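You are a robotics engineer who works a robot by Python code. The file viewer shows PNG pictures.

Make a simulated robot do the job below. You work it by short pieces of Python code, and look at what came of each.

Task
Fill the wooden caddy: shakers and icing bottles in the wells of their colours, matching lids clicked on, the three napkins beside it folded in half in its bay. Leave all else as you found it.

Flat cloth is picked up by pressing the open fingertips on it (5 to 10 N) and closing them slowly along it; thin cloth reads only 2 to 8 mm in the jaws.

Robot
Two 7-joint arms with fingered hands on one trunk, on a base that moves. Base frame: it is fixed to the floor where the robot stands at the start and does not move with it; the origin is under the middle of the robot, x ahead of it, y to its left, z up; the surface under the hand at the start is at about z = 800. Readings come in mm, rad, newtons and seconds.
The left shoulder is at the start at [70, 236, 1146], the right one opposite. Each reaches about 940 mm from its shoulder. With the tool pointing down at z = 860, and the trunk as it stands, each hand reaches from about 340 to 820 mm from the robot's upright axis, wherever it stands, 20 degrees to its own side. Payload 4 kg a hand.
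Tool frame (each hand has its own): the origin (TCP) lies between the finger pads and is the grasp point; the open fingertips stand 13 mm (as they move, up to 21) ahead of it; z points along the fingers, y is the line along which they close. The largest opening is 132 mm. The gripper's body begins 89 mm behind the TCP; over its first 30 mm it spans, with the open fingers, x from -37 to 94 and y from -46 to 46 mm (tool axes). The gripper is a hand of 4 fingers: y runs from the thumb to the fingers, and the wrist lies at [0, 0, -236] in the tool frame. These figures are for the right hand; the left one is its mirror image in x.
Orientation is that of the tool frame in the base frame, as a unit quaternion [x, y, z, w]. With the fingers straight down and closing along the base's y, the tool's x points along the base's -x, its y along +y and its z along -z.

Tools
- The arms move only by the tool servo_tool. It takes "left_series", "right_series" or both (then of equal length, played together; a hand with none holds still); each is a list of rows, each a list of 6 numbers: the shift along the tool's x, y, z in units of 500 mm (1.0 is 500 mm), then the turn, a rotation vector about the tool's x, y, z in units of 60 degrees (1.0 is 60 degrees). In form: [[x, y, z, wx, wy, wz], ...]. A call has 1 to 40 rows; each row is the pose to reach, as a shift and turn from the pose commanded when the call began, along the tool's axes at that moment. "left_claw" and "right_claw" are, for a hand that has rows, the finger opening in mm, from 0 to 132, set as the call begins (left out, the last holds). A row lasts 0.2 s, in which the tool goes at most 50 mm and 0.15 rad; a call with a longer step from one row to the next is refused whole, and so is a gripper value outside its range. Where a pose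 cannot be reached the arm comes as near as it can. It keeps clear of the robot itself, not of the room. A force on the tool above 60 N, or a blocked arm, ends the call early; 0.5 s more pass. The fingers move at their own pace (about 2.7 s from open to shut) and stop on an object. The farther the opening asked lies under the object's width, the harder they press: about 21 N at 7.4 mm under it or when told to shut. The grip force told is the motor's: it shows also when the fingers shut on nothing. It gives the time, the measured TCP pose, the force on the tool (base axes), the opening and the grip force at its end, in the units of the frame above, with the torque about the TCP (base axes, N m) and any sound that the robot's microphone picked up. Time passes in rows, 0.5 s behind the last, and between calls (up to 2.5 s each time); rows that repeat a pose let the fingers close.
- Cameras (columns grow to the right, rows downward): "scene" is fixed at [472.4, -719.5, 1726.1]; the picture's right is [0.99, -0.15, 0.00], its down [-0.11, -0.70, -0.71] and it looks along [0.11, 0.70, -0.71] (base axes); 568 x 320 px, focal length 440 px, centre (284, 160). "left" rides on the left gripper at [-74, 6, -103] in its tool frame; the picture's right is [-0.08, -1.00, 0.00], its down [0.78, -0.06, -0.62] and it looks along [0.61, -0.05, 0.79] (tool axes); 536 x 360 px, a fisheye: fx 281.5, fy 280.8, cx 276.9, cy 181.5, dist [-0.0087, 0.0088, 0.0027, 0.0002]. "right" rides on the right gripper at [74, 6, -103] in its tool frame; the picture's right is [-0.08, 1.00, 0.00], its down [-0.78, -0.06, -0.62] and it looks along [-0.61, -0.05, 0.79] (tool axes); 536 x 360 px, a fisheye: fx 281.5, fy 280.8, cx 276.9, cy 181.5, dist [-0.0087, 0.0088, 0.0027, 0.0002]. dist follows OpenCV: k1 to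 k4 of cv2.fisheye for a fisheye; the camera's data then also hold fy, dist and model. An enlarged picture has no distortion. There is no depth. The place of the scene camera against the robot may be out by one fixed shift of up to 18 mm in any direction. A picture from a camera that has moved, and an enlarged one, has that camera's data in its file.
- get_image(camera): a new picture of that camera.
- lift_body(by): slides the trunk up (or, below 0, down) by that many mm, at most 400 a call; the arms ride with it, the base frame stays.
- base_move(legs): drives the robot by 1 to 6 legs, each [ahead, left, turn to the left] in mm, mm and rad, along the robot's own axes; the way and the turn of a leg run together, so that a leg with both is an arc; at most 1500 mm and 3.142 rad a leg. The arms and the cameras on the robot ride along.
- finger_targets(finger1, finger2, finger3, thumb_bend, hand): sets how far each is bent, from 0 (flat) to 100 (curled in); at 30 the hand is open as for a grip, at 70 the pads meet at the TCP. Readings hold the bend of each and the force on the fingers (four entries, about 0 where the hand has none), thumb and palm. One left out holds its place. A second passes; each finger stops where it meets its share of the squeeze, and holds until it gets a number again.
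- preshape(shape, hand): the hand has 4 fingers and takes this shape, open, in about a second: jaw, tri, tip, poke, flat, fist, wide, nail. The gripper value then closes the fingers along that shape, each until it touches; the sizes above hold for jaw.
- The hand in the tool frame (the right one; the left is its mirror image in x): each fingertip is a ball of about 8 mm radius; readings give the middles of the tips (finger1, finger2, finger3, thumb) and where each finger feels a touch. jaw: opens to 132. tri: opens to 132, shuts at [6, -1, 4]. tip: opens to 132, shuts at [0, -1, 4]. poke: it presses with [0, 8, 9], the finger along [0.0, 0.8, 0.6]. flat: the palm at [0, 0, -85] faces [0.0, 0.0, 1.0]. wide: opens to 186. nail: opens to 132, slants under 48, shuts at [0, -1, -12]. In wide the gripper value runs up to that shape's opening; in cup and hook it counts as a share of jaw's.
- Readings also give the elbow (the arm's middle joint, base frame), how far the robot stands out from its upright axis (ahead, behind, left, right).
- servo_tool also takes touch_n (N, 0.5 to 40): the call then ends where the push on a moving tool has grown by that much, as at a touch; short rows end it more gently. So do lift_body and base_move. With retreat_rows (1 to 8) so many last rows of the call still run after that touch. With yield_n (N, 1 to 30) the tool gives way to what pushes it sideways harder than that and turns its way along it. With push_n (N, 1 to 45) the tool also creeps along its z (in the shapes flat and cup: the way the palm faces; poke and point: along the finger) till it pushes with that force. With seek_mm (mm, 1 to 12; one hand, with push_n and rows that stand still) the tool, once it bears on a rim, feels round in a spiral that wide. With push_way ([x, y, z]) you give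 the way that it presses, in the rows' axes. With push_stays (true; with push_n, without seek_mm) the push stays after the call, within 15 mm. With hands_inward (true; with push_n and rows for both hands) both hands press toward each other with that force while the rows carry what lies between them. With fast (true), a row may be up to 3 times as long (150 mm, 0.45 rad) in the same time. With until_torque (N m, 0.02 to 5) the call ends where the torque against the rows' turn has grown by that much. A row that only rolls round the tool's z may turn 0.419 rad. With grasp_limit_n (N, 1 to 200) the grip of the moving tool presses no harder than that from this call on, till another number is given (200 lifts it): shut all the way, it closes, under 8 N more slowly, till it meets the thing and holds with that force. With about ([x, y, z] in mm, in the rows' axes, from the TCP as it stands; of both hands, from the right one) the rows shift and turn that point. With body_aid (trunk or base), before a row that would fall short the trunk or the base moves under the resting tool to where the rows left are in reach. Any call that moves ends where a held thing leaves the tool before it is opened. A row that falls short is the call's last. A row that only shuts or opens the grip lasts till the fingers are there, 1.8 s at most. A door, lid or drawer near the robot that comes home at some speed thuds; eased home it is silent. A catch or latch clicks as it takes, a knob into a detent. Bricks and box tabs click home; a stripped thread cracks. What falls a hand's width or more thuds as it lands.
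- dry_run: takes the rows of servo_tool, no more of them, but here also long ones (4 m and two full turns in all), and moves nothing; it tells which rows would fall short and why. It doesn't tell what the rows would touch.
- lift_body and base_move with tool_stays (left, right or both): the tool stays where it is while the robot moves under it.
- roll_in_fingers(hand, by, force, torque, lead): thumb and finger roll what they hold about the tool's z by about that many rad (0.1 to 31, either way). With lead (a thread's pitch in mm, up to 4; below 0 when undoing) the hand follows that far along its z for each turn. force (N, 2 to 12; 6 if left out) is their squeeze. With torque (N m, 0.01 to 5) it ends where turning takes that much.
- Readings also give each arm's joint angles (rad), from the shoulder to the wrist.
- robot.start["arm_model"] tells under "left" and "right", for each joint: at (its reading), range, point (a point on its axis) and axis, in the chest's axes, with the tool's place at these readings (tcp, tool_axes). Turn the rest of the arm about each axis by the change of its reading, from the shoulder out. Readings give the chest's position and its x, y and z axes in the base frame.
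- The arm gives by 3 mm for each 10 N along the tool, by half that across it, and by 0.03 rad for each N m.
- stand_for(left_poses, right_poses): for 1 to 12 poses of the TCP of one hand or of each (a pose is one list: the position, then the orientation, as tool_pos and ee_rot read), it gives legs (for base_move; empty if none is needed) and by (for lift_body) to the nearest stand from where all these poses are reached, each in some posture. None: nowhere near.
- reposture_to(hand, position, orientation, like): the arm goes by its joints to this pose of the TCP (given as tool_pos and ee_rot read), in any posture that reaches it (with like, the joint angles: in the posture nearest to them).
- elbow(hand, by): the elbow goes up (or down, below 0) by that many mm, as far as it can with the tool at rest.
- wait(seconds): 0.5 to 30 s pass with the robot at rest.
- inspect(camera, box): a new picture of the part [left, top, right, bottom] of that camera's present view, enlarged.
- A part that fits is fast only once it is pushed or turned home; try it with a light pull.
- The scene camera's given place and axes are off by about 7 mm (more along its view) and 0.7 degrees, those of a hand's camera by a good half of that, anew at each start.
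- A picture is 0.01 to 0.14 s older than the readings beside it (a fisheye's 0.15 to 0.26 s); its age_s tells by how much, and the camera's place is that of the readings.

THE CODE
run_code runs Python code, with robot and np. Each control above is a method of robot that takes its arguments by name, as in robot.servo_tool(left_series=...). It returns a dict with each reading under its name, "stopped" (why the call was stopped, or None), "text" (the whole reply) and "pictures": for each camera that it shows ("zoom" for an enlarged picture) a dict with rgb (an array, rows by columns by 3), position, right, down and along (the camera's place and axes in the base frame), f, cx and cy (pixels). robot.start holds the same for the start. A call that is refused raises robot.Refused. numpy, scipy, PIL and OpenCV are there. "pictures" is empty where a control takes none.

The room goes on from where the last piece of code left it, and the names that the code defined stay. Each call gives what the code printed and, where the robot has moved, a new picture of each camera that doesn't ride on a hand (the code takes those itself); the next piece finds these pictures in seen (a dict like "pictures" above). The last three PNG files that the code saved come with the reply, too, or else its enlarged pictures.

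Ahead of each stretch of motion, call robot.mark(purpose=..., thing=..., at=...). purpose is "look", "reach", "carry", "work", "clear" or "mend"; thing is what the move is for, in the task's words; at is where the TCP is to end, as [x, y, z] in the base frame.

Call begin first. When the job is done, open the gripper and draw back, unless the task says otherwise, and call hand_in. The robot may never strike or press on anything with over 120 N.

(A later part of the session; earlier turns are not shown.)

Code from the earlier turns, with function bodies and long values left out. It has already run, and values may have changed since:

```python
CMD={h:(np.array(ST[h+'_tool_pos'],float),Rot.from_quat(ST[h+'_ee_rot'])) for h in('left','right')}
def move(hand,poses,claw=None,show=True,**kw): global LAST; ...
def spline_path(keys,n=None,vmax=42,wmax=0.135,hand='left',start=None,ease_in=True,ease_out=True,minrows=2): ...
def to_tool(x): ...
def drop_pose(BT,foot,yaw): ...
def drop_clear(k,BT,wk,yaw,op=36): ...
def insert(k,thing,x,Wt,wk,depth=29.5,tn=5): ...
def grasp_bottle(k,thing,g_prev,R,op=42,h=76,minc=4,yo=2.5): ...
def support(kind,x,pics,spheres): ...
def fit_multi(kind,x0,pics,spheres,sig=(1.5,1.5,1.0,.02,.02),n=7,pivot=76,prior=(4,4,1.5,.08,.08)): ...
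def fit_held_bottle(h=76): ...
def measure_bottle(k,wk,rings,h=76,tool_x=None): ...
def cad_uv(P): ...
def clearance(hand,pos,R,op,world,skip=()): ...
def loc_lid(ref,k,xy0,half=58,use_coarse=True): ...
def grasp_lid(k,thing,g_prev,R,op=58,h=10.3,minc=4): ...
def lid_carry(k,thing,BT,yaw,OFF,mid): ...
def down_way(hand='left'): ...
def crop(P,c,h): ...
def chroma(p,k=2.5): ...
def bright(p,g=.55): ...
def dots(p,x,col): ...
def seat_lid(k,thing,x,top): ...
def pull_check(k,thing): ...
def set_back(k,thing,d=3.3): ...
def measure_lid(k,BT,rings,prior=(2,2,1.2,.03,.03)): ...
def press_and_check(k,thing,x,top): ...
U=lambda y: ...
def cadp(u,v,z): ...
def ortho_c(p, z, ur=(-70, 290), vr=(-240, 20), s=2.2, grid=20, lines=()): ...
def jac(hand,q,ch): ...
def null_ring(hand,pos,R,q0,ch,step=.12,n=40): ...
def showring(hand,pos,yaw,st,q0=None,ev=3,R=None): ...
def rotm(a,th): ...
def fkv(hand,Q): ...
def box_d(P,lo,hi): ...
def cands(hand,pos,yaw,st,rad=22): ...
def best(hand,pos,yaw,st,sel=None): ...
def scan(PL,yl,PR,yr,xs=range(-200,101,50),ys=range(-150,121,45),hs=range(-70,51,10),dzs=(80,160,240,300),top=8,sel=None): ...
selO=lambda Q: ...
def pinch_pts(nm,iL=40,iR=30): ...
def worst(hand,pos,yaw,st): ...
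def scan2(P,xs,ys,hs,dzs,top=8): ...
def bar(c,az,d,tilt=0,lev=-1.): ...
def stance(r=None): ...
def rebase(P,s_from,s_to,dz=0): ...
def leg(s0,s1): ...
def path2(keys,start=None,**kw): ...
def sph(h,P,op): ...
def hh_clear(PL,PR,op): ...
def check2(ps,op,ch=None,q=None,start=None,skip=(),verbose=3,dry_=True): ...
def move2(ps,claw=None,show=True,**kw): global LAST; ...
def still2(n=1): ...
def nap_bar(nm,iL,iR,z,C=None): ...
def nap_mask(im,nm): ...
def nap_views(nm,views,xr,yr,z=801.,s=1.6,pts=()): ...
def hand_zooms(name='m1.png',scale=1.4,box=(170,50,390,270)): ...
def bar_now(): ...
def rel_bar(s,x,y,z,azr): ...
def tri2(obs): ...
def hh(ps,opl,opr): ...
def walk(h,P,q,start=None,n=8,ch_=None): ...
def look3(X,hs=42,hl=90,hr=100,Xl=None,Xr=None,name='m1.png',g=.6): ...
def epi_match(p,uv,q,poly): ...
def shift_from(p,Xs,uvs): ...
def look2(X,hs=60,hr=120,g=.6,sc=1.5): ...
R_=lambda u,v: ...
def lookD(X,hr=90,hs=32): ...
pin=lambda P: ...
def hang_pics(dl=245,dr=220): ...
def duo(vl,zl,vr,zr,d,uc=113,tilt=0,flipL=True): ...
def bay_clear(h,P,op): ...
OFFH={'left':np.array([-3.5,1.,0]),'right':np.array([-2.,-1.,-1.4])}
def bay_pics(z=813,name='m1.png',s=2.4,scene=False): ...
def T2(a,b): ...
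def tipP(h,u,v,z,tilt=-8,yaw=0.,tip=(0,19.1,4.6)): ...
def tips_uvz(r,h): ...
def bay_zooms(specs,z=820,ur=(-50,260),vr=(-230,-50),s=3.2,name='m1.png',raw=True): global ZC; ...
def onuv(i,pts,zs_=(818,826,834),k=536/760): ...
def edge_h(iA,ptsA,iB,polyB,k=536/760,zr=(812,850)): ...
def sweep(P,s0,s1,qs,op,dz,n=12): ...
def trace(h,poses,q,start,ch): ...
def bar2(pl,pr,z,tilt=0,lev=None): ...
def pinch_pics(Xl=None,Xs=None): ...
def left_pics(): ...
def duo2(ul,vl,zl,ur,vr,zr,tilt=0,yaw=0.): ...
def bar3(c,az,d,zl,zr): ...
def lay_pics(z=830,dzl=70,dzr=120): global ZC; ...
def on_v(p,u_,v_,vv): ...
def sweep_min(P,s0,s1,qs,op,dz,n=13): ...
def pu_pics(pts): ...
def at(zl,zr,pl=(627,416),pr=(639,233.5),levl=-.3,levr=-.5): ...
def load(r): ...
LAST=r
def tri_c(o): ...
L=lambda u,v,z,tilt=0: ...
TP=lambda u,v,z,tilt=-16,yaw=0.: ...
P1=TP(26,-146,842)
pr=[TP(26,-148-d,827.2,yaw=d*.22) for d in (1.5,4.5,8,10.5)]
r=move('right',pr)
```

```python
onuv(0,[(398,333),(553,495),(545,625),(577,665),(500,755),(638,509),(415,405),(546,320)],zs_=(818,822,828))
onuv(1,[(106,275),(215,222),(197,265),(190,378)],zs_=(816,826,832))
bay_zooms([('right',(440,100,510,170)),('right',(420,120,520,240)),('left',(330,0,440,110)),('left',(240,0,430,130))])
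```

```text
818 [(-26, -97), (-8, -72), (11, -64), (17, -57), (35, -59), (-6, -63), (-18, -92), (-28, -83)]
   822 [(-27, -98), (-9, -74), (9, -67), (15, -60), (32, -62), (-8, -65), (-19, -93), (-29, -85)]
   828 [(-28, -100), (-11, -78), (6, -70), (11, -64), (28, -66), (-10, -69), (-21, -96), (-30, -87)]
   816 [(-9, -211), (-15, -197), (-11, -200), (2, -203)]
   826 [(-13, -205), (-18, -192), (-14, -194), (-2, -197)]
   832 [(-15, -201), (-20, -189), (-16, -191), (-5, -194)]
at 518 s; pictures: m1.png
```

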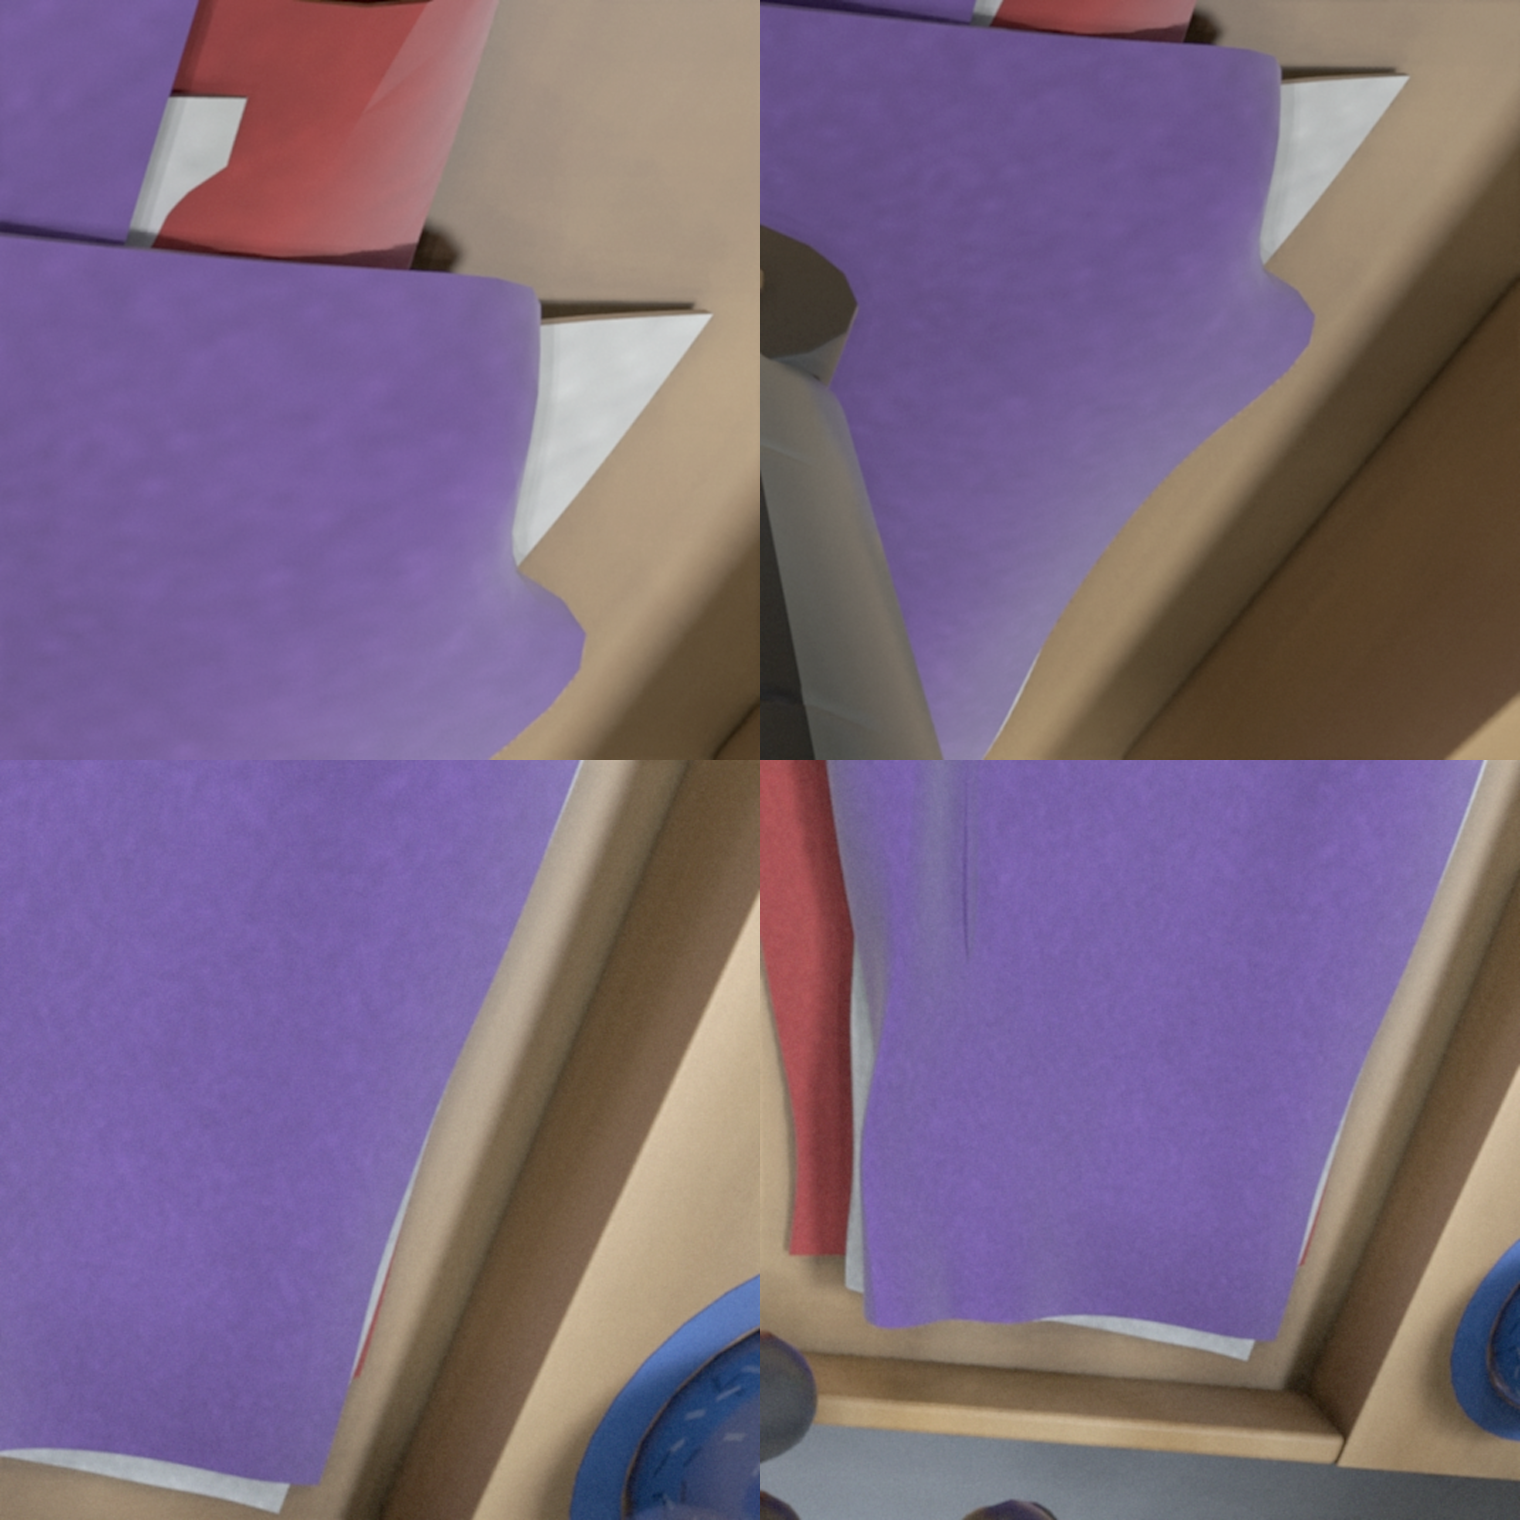

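```python
print(LAST['text'][:200]); print(tips_uvz(LAST,'right'))
for v,tilt in ((-168,-16),(-172,-18),(-176,-20),(-180,-22)):
    P=TP(25,v,827.2,tilt=tilt,yaw=5)
    S_=sph('right',P,16);S_[:,:3]-=OFFH['right'];u_,v_=cad_uv(S_[:,:3]);low=S_[:,2]-S_[:,3];o=np.argsort(low)[:9]
    # clearance to the outer wall only
    Q=np.column_stack([u_,v_,S_[:,2]]);cw=(box_d(Q,np.array((-42,-226,800)),np.array((258,-218,841.7)))-S_[:,3]).min()
    print(v,tilt,round(float(cw),1),[(int(u_[i]),int(v_[i]),round(float(low[i]),1)) for i in o if abs(u_[i]-25)<6])
bay_pics(824)
```

```text
clock: 517.6
left_tool_pos: [532.7, -354.4, 934.6]
left_ee_rot: [0.999, 0.033, 0.001, 0.001]
left_ft_force: [-3.0, -1.4, 1.5]
left_moment: [0.22, -0.5, -0.01]
left_opening: 17.5
left_grip_force: 0.0
l
[[   3.1 -159.4  826.3]
 [  25.  -158.7  827.1]
 [  48.  -158.   826.6]
 [  26.6 -190.7  838.2]]
-168 -16 8.3 [(25, -168, 819.0), (24, -162, 822.4), (24, -156, 825.7)]
-172 -18 5.0 [(25, -172, 819.0), (24, -166, 822.2), (24, -160, 825.3)]
-176 -20 1.9 [(25, -176, 819.0), (24, -170, 822.0), (23, -164, 824.9)]
-180 -22 -1.4 [(25, -180, 819.0), (24, -174, 821.8), (23, -168, 824.5)]
at 518 s; pictures: m1.png
```

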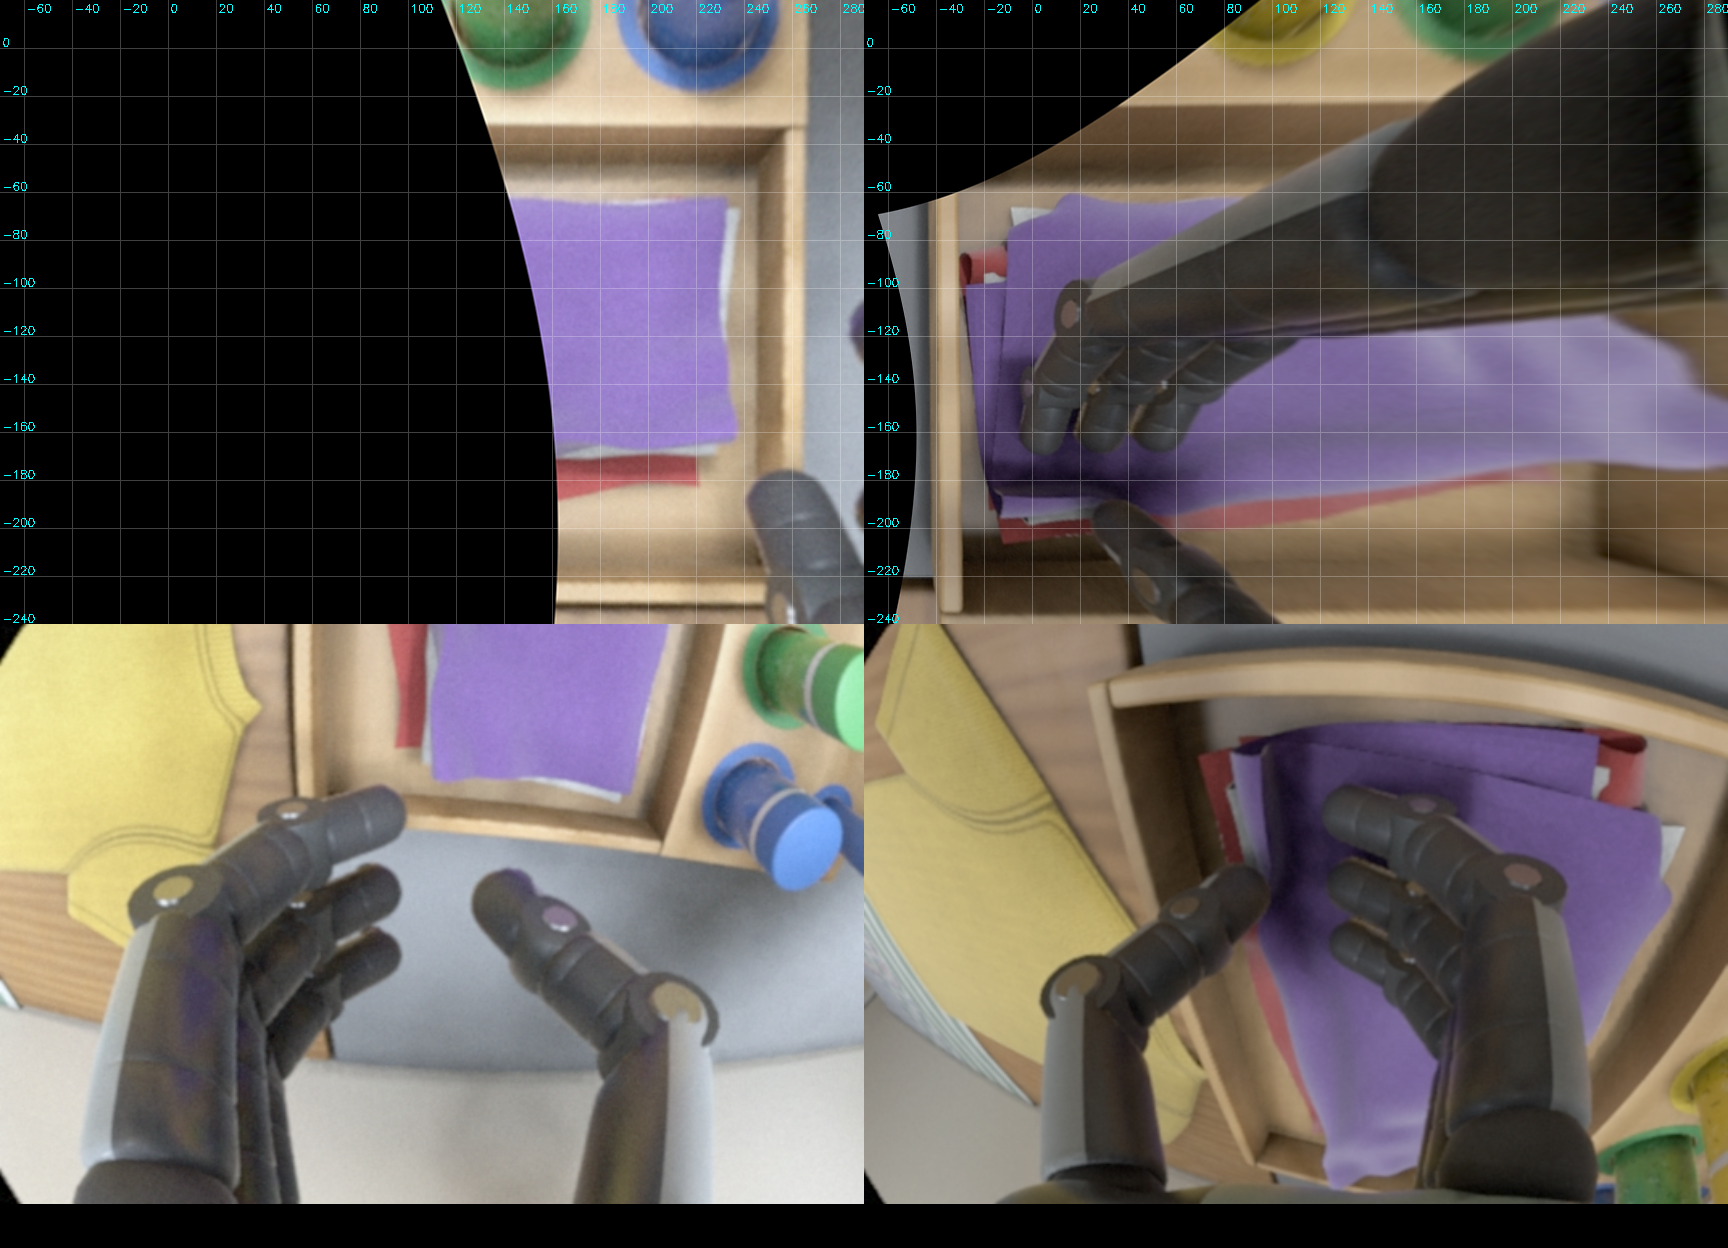

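```python
pr=[TP(25.5,-158.5-d,827.2,tilt=-16-d*.25,yaw=2.3+d*.05) for d in (2.5,6.5,10.5,13)]
r=move('right',pr,touch_n=4)
print(tips_uvz(r,'right'),r['right_finger forces'])
bay_zooms([('right',(370,40,530,190)),('right',(190,40,350,190)),('left',(240,0,430,130))])
```

```text
t=518.9 stop=None
 right pos=[ 332.9 -393.6  835. ] yaw=6.2 zax=[0.036, -0.33, -0.943] F=[-0.2  0.5  0.4] M=[-0.03 -0.04  0.01] op=16.8 grip=0.1 q=[ 1.55 -0.02 -2.27  1.72 -1.14 -0.35  0.87]
  right joints allow a turn about the tool's z of: [2.269, -4.014]
  stops so far: 1, the hardest at 60 N
[[   3.  -172.6  825.8]
 [  25.  -171.8  826.5]
 [  48.  -170.9  826. ]
 [  26.7 -203.   839.3]] [0.0, 0.1, 0.0, 0.0, 0.0, 0.0]
at 519 s; pictures: scene, m1.png
```

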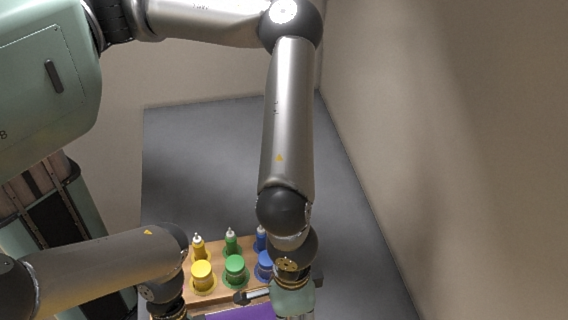

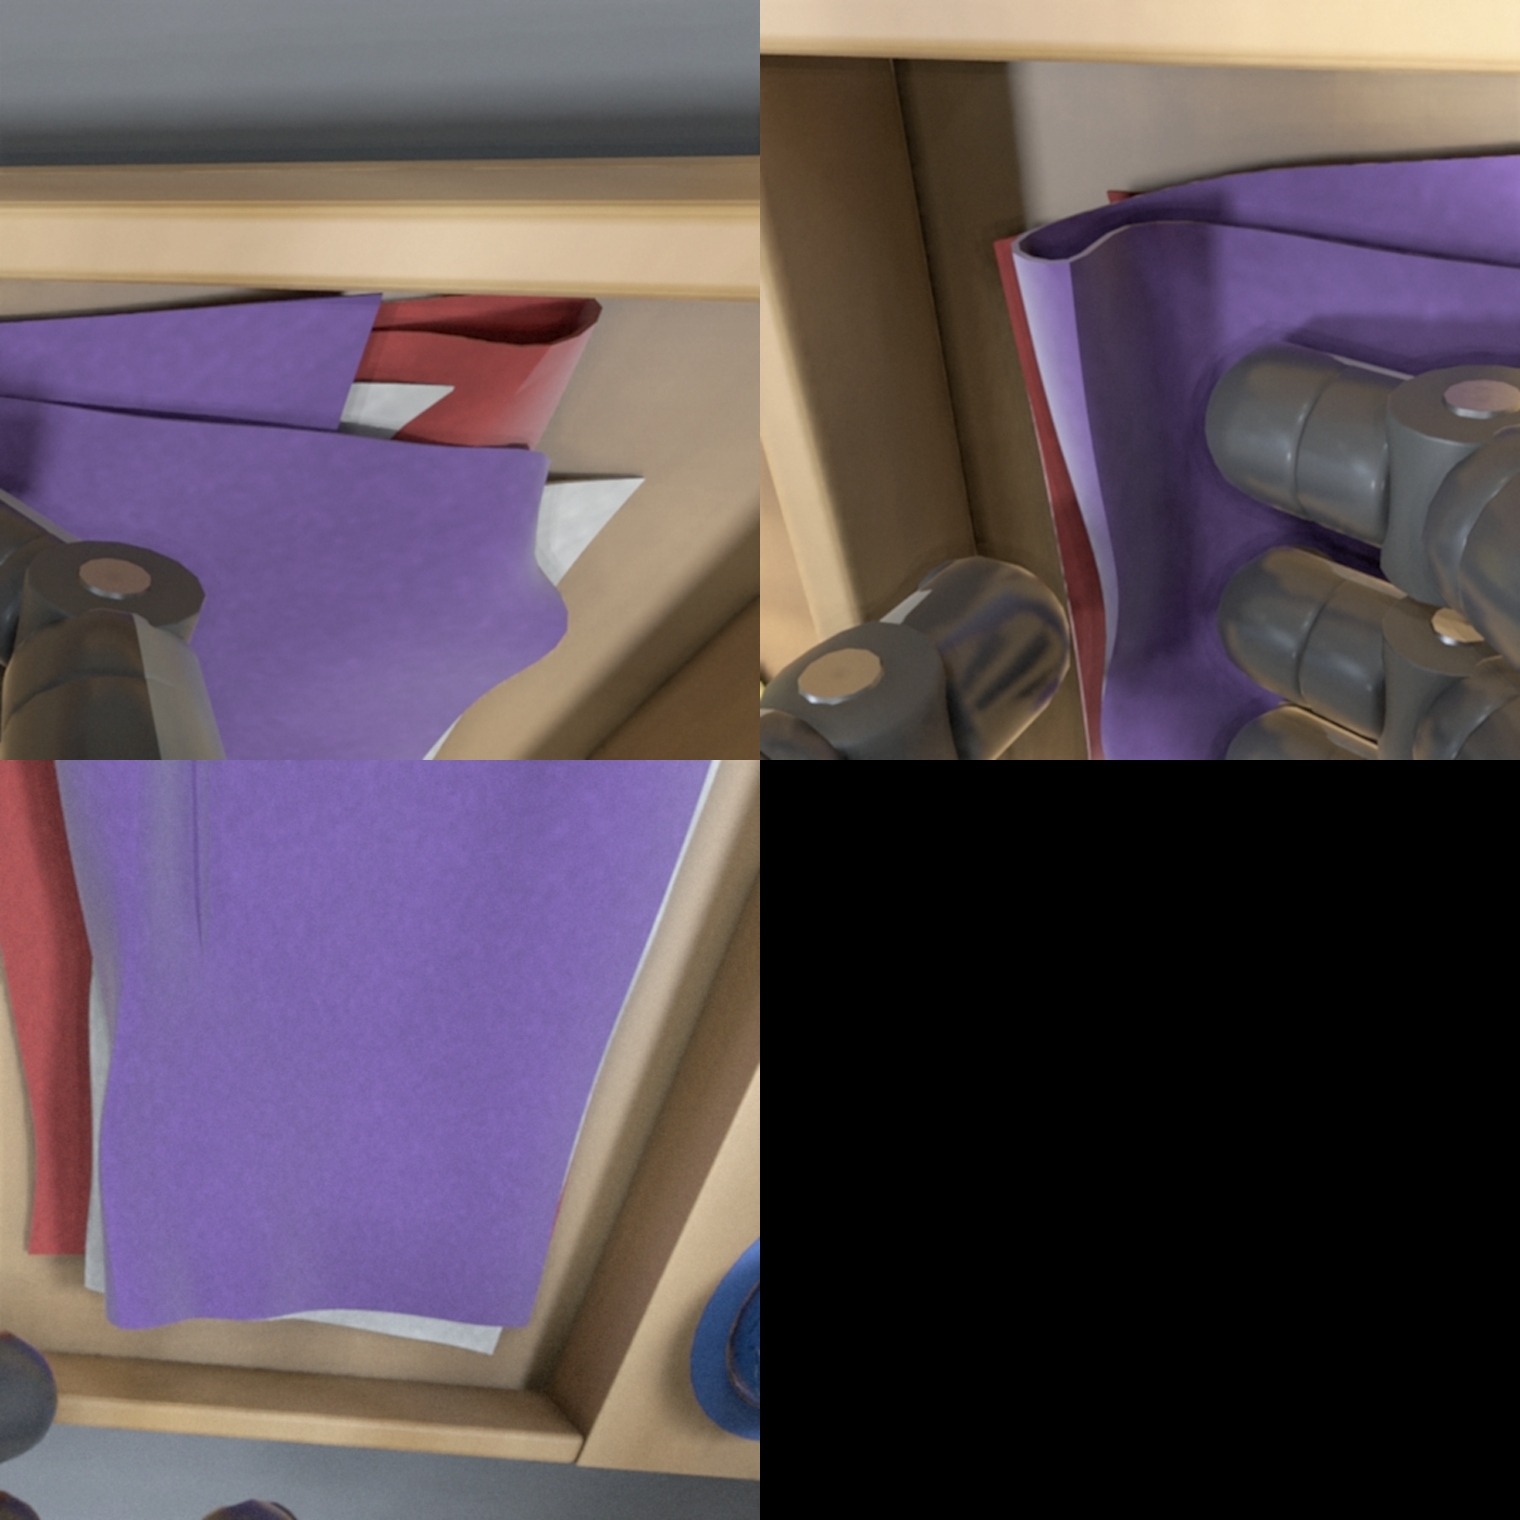

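```python
print('purple lower, purple top, lobe, white top, white lower, red fold')
onuv(0,[(382,294),(549,457),(567,620),(643,479),(454,386),(600,305)],zs_=(818,822,828))
onuv(1,[(235,241),(348,191),(253,248)],zs_=(816,826,832))
onuv(2,[(530,565),(492,592),(110,560),(30,492)],zs_=(820,828,845))
bay_zooms([('right',(455,105,525,175)),('right',(420,150,520,270))])
```

```text
purple lower, purple top, lobe, white top, white lower, red fold
   818 [(-29, -105), (-10, -78), (13, -63), (-8, -67), (-18, -92), (-28, -83)]
   822 [(-30, -106), (-12, -80), (11, -66), (-10, -70), (-20, -94), (-29, -85)]
   828 [(-31, -108), (-14, -84), (8, -70), (-12, -74), (-21, -97), (-30, -88)]
   816 [(-10, -210), (-16, -196), (-10, -207)]
   826 [(-14, -204), (-19, -191), (-13, -202)]
   832 [(-16, -201), (-21, -189), (-15, -199)]
   820 [(230, -57), (238, -65), (237, -163), (222, -183)]
   828 [(227, -61), (235, -68), (234, -163), (220, -182)]
   845 [(221, -70), (228, -76), (228, -163), (215, -181)]
at 519 s; pictures: m1.png
```

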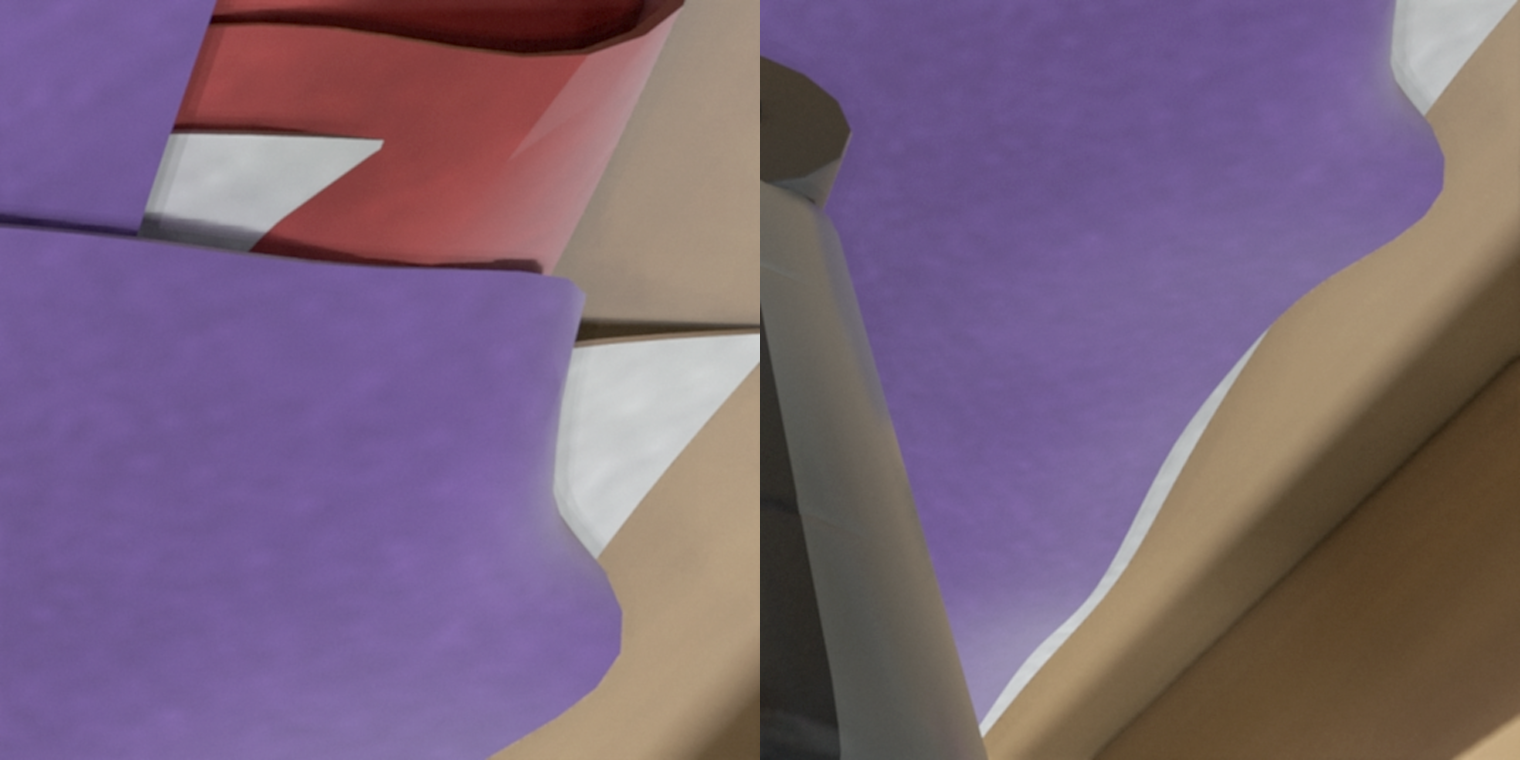

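```python
pr=spline_path([TP(25.5,-171,836,tilt=-19,yaw=3),TP(27,-152,846,tilt=-17,yaw=1.5),TP(30,-130,840,tilt=-16,yaw=0)],hand='right',vmax=13)
print(len(pr),[bay_clear('right',P,16) for P in pr])
check2({'right':pr,'left':[CMD['left']]*len(pr)},16,skip=('caddy',),verbose=0,dry_=False)
r=move('right',pr)
print(tips_uvz(r,'right'))
bay_pics(824,name='m2.png')
bay_zooms([('right',(310,40,470,170)),('right',(130,50,290,190)),('right',(230,240,350,345)),('left',(240,0,430,130))])
```

```text
6 [np.float64(6.9), np.float64(15.5), np.float64(25.6), np.float64(25.0), np.float64(22.1), np.float64(19.8)]
left ik err 0.1 elbow-wall 252 joint margin [1.25 0.7  0.43 1.03 0.4  1.82 0.96] clear (np.float64(107.49927627412228), 'bL')
right ik err 0.0 elbow-wall 626 joint margin [1.39 0.35 0.31 0.76 0.29 1.67 2.05] clear (np.float64(44.69617815651431), 'pL')
rows 6 hand-hand 69.3
t=520.6 stop=None
 right pos=[ 334.2 -352.5  847.3] yaw=3.6 zax=[0.021, -0.281, -0.96] F=[ 0.   0.4 -0.1] M=[-0.06  0.   -0.01] op=16.8 grip=0.0 q=[ 1.54 -0.06 -2.2   1.75 -1.19 -0.3   0.97]
  right joints allow a turn about the tool's z of: [2.094, -4.189]
  stops so far: 1, the hardest at 60 N
[[   7.4 -130.1  838.8]
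 [  29.4 -130.3  839.6]
 [  52.4 -130.4  839.1]
 [  29.8 -162.2  850.7]]
at 521 s; pictures: scene, m2.png, m1.png
```

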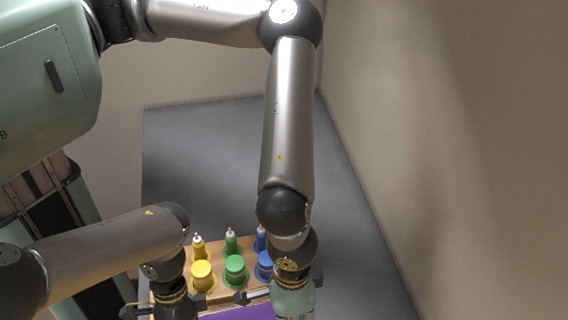

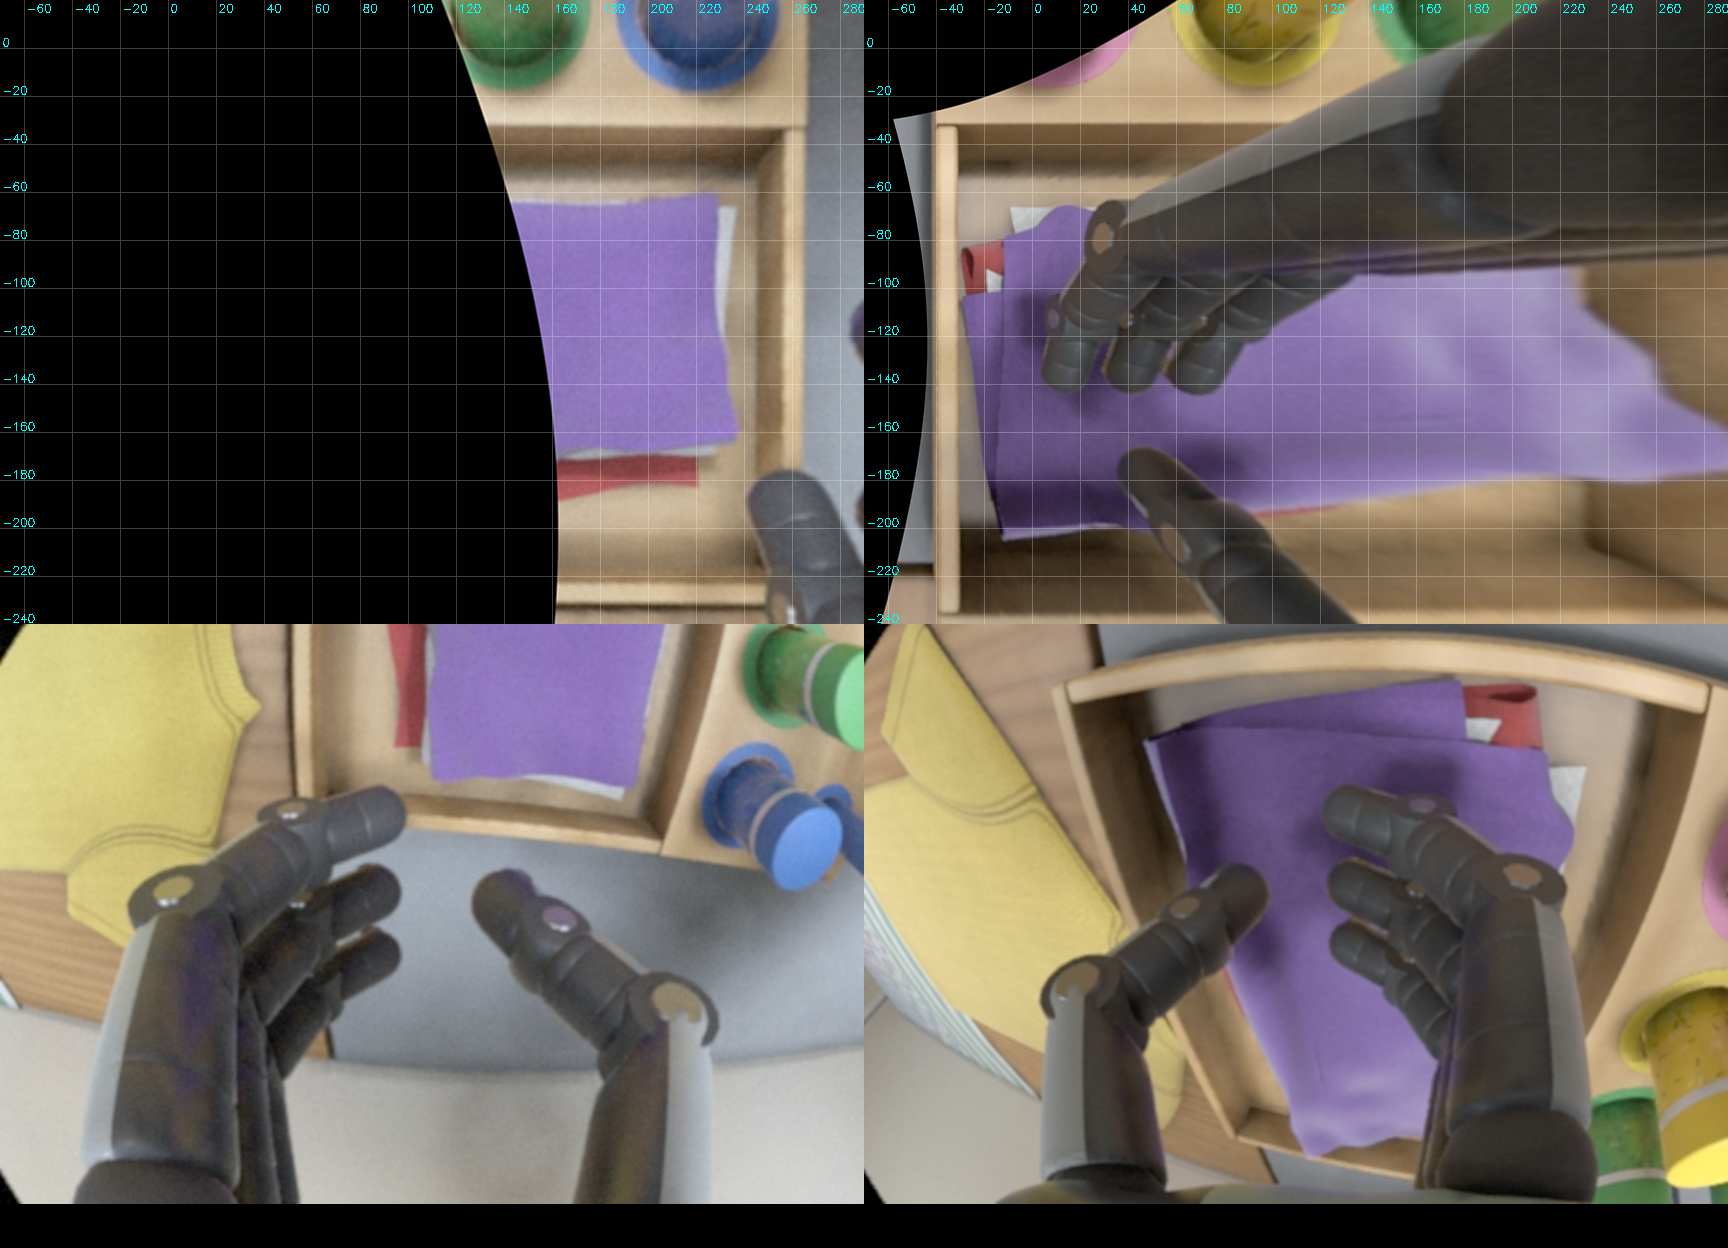

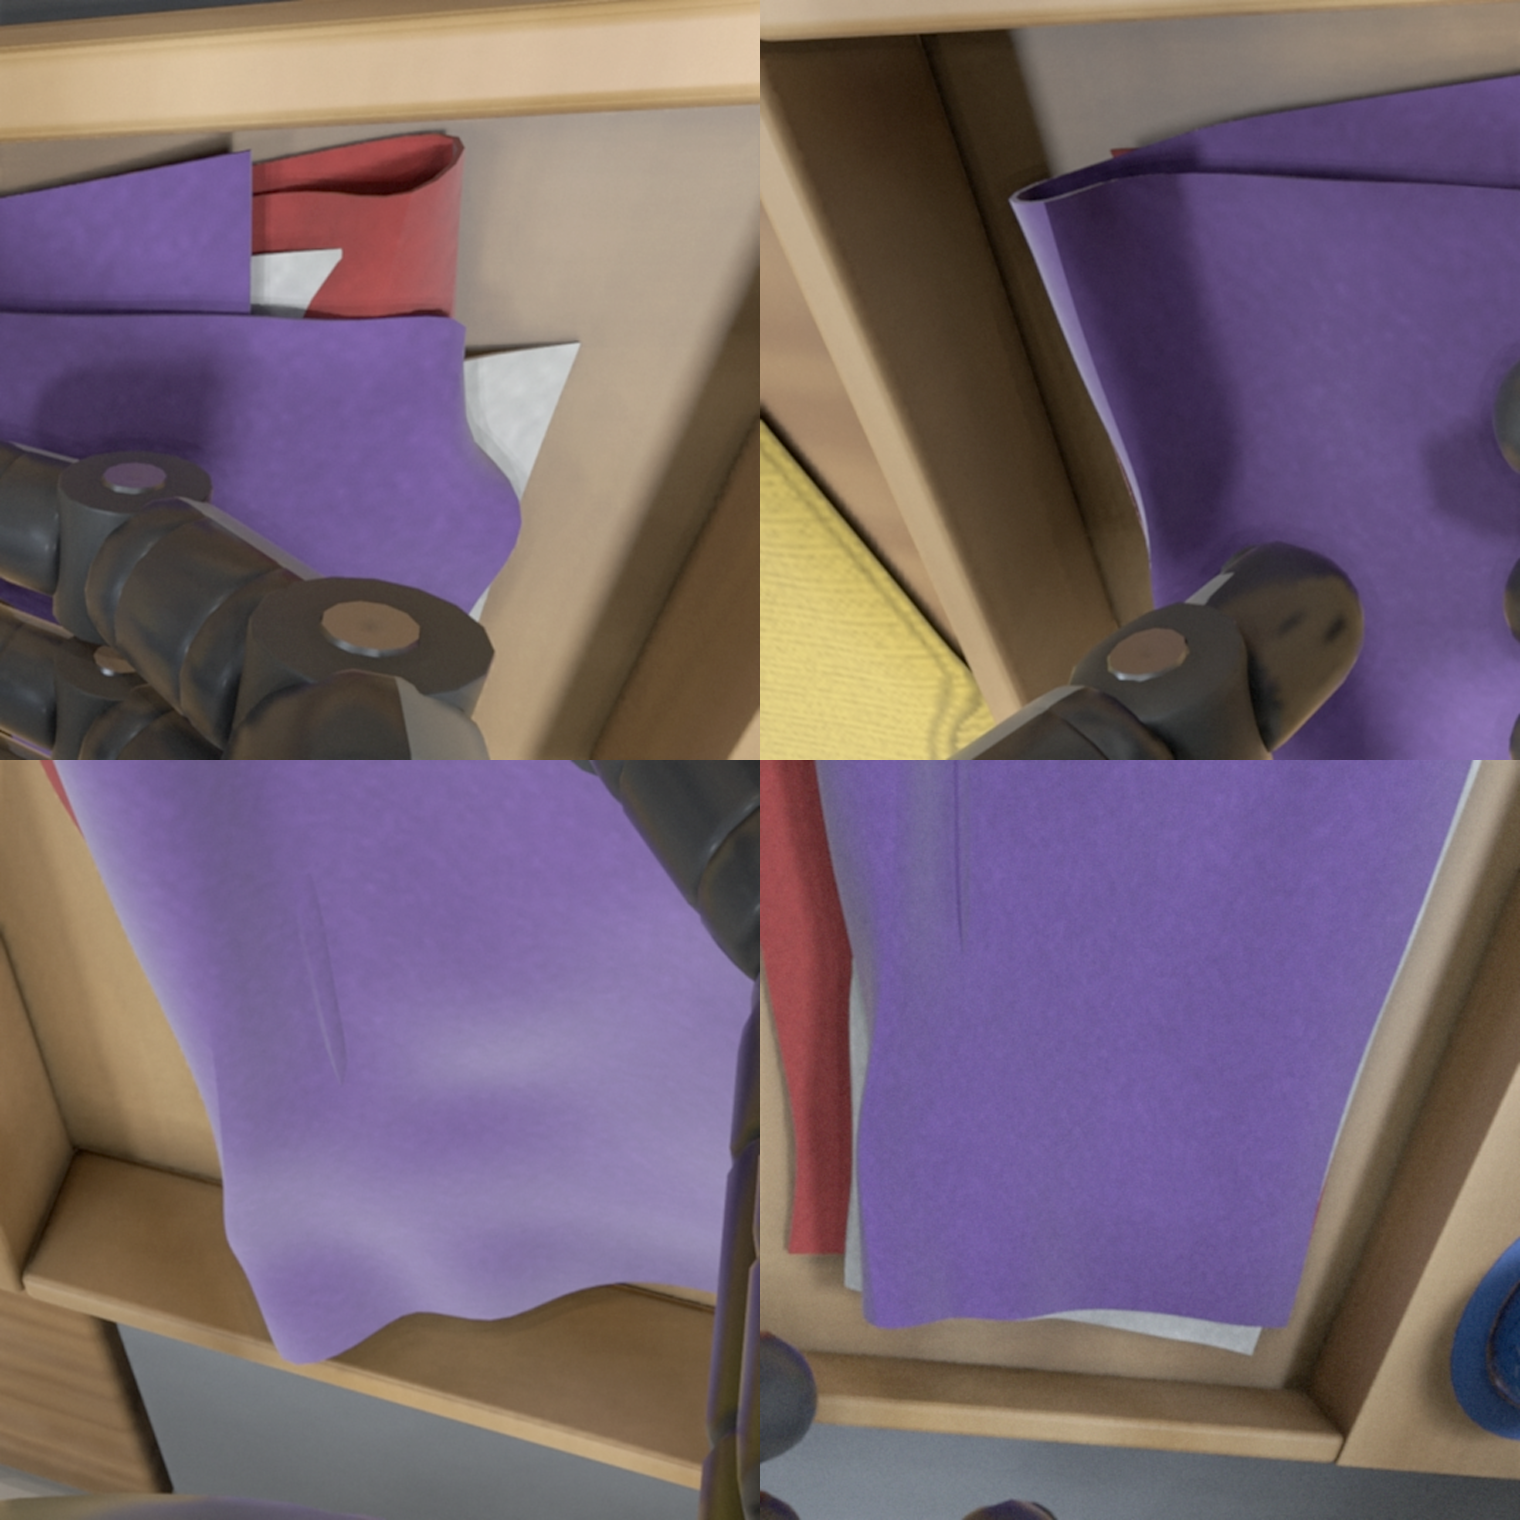

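```python
pr=[TP(30,-130,834),TP(30,-130,829.5),TP(29.7,-131,828.2)]+[TP(30-d*.35,-130-d,828.2,yaw=d*.15) for d in (4,8,12,15,16.5)]
r=move('right',pr)
print(tips_uvz(r,'right'))
bay_zooms([('right',(330,40,490,180)),('right',(160,40,320,180)),('left',(240,0,430,130))])
```

```text
t=522.6 stop=None
 right pos=[ 330.3 -369.2  835.3] yaw=5.7 zax=[0.028, -0.278, -0.96] F=[-0.2 -0.1 -0.3] M=[ 0.   -0.04  0.02] op=16.8 grip=0.2 q=[ 1.53 -0.02 -2.23  1.74 -1.15 -0.33  0.89]
  right joints allow a turn about the tool's z of: [2.269, -4.014]
  stops so far: 1, the hardest at 60 N
[[   2.  -147.3  826.9]
 [  24.  -146.7  827.6]
 [  47.  -146.   827. ]
 [  25.5 -178.7  838.7]]
at 523 s; pictures: scene, m1.png
```

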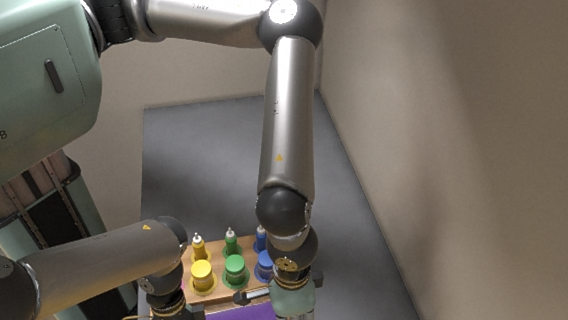

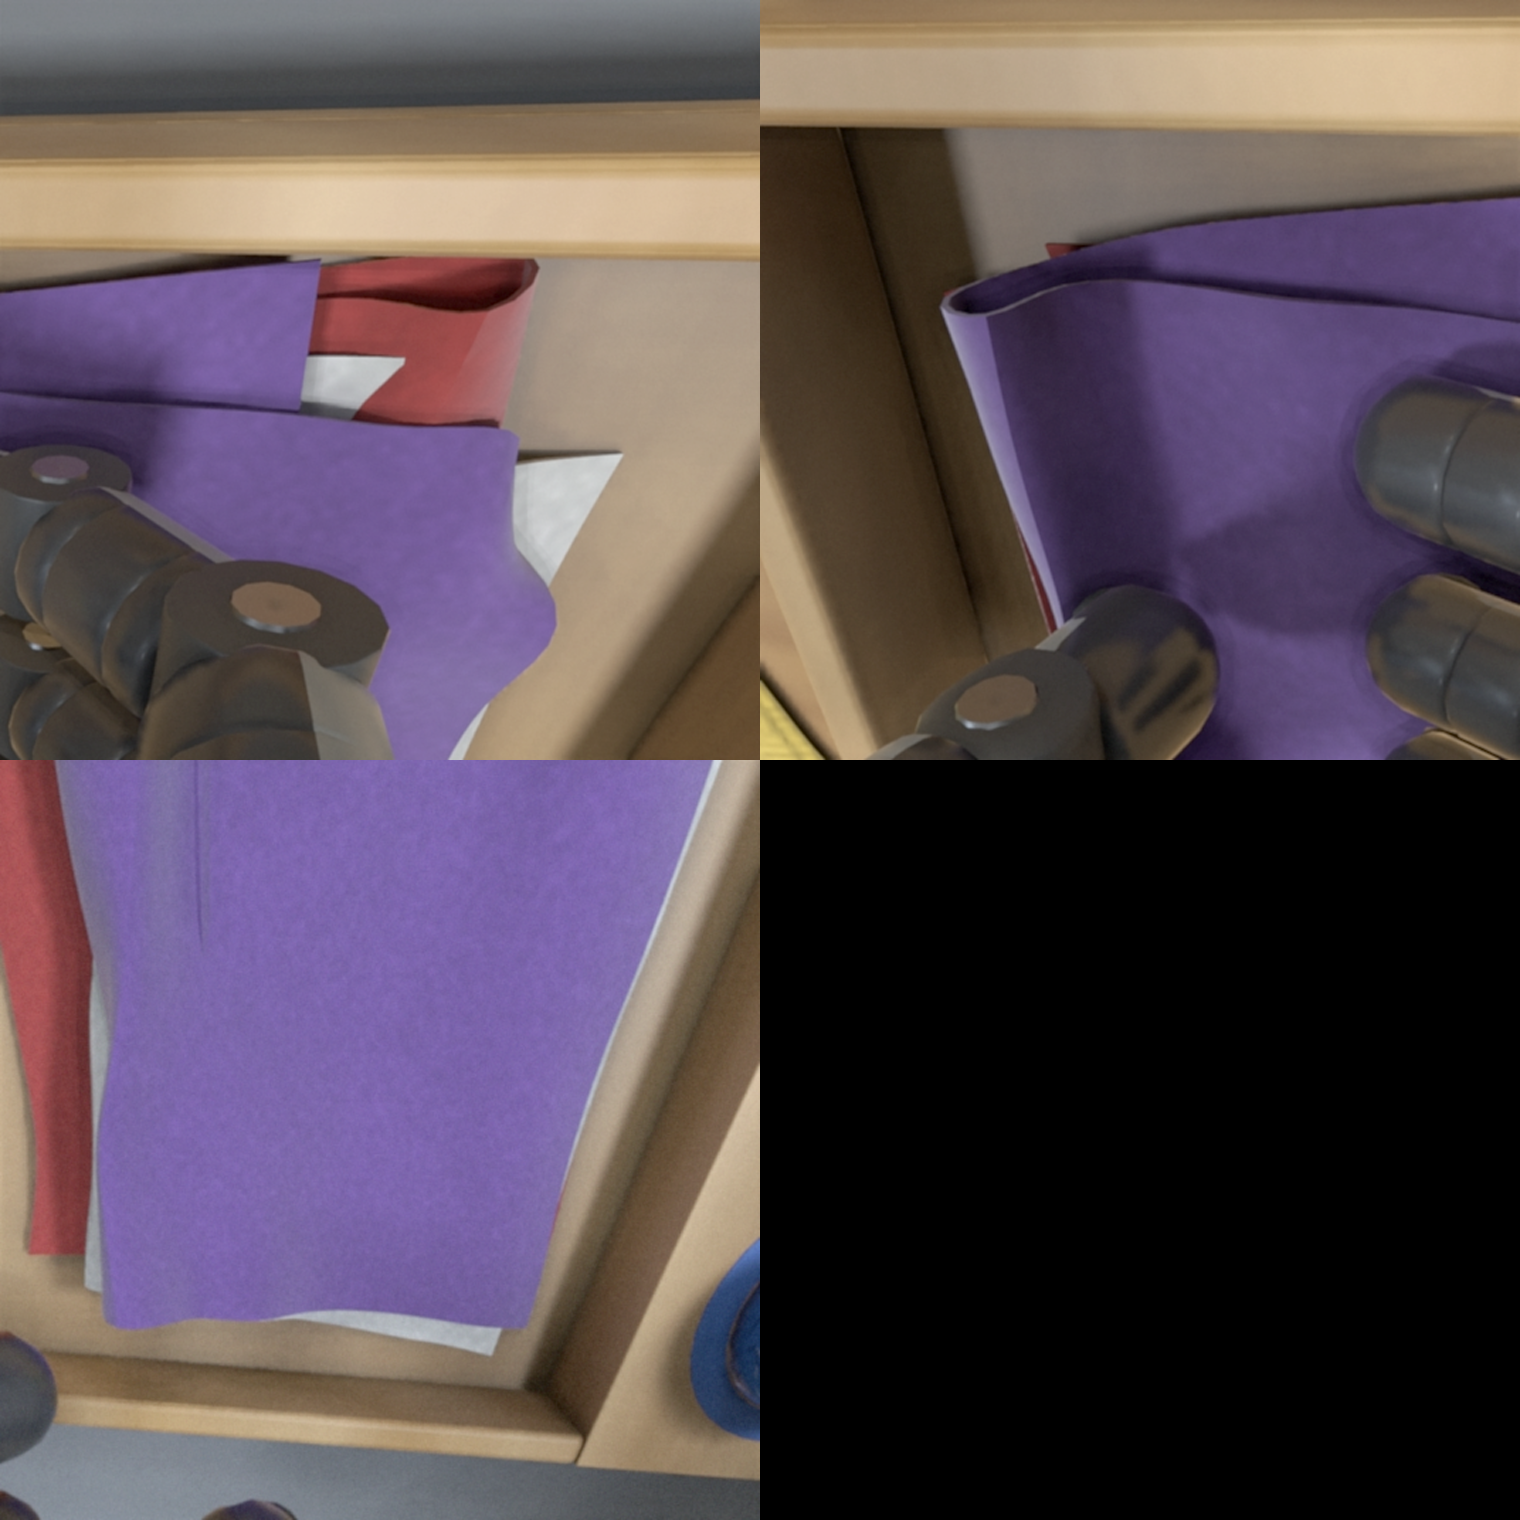

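```python
pr=[TP(24.2-d*.25,-146.5-d,826.6,yaw=2.5+d*.1) for d in (0.5,3,6.5,10,12.5)]
r=move('right',pr)
print(tips_uvz(r,'right'))
bay_zooms([('right',(350,40,510,180)),('right',(175,40,335,180)),('left',(240,0,430,130))])
```

```text
t=523.9 stop=None
 right pos=[ 327.8 -381.7  834.2] yaw=7.2 zax=[0.031, -0.278, -0.96] F=[-0.2  0.1  0.1] M=[-0.01 -0.04  0.01] op=17.5 grip=0.1 q=[ 1.55  0.   -2.26  1.75 -1.11 -0.33  0.84]
  right joints allow a turn about the tool's z of: [2.269, -4.014]
  stops so far: 1, the hardest at 60 N
[[  -2.1 -160.5  826.6]
 [  20.3 -159.1  826.5]
 [  43.3 -157.8  825.8]
 [  22.7 -191.   837.6]]
at 524 s; pictures: scene, m1.png
```

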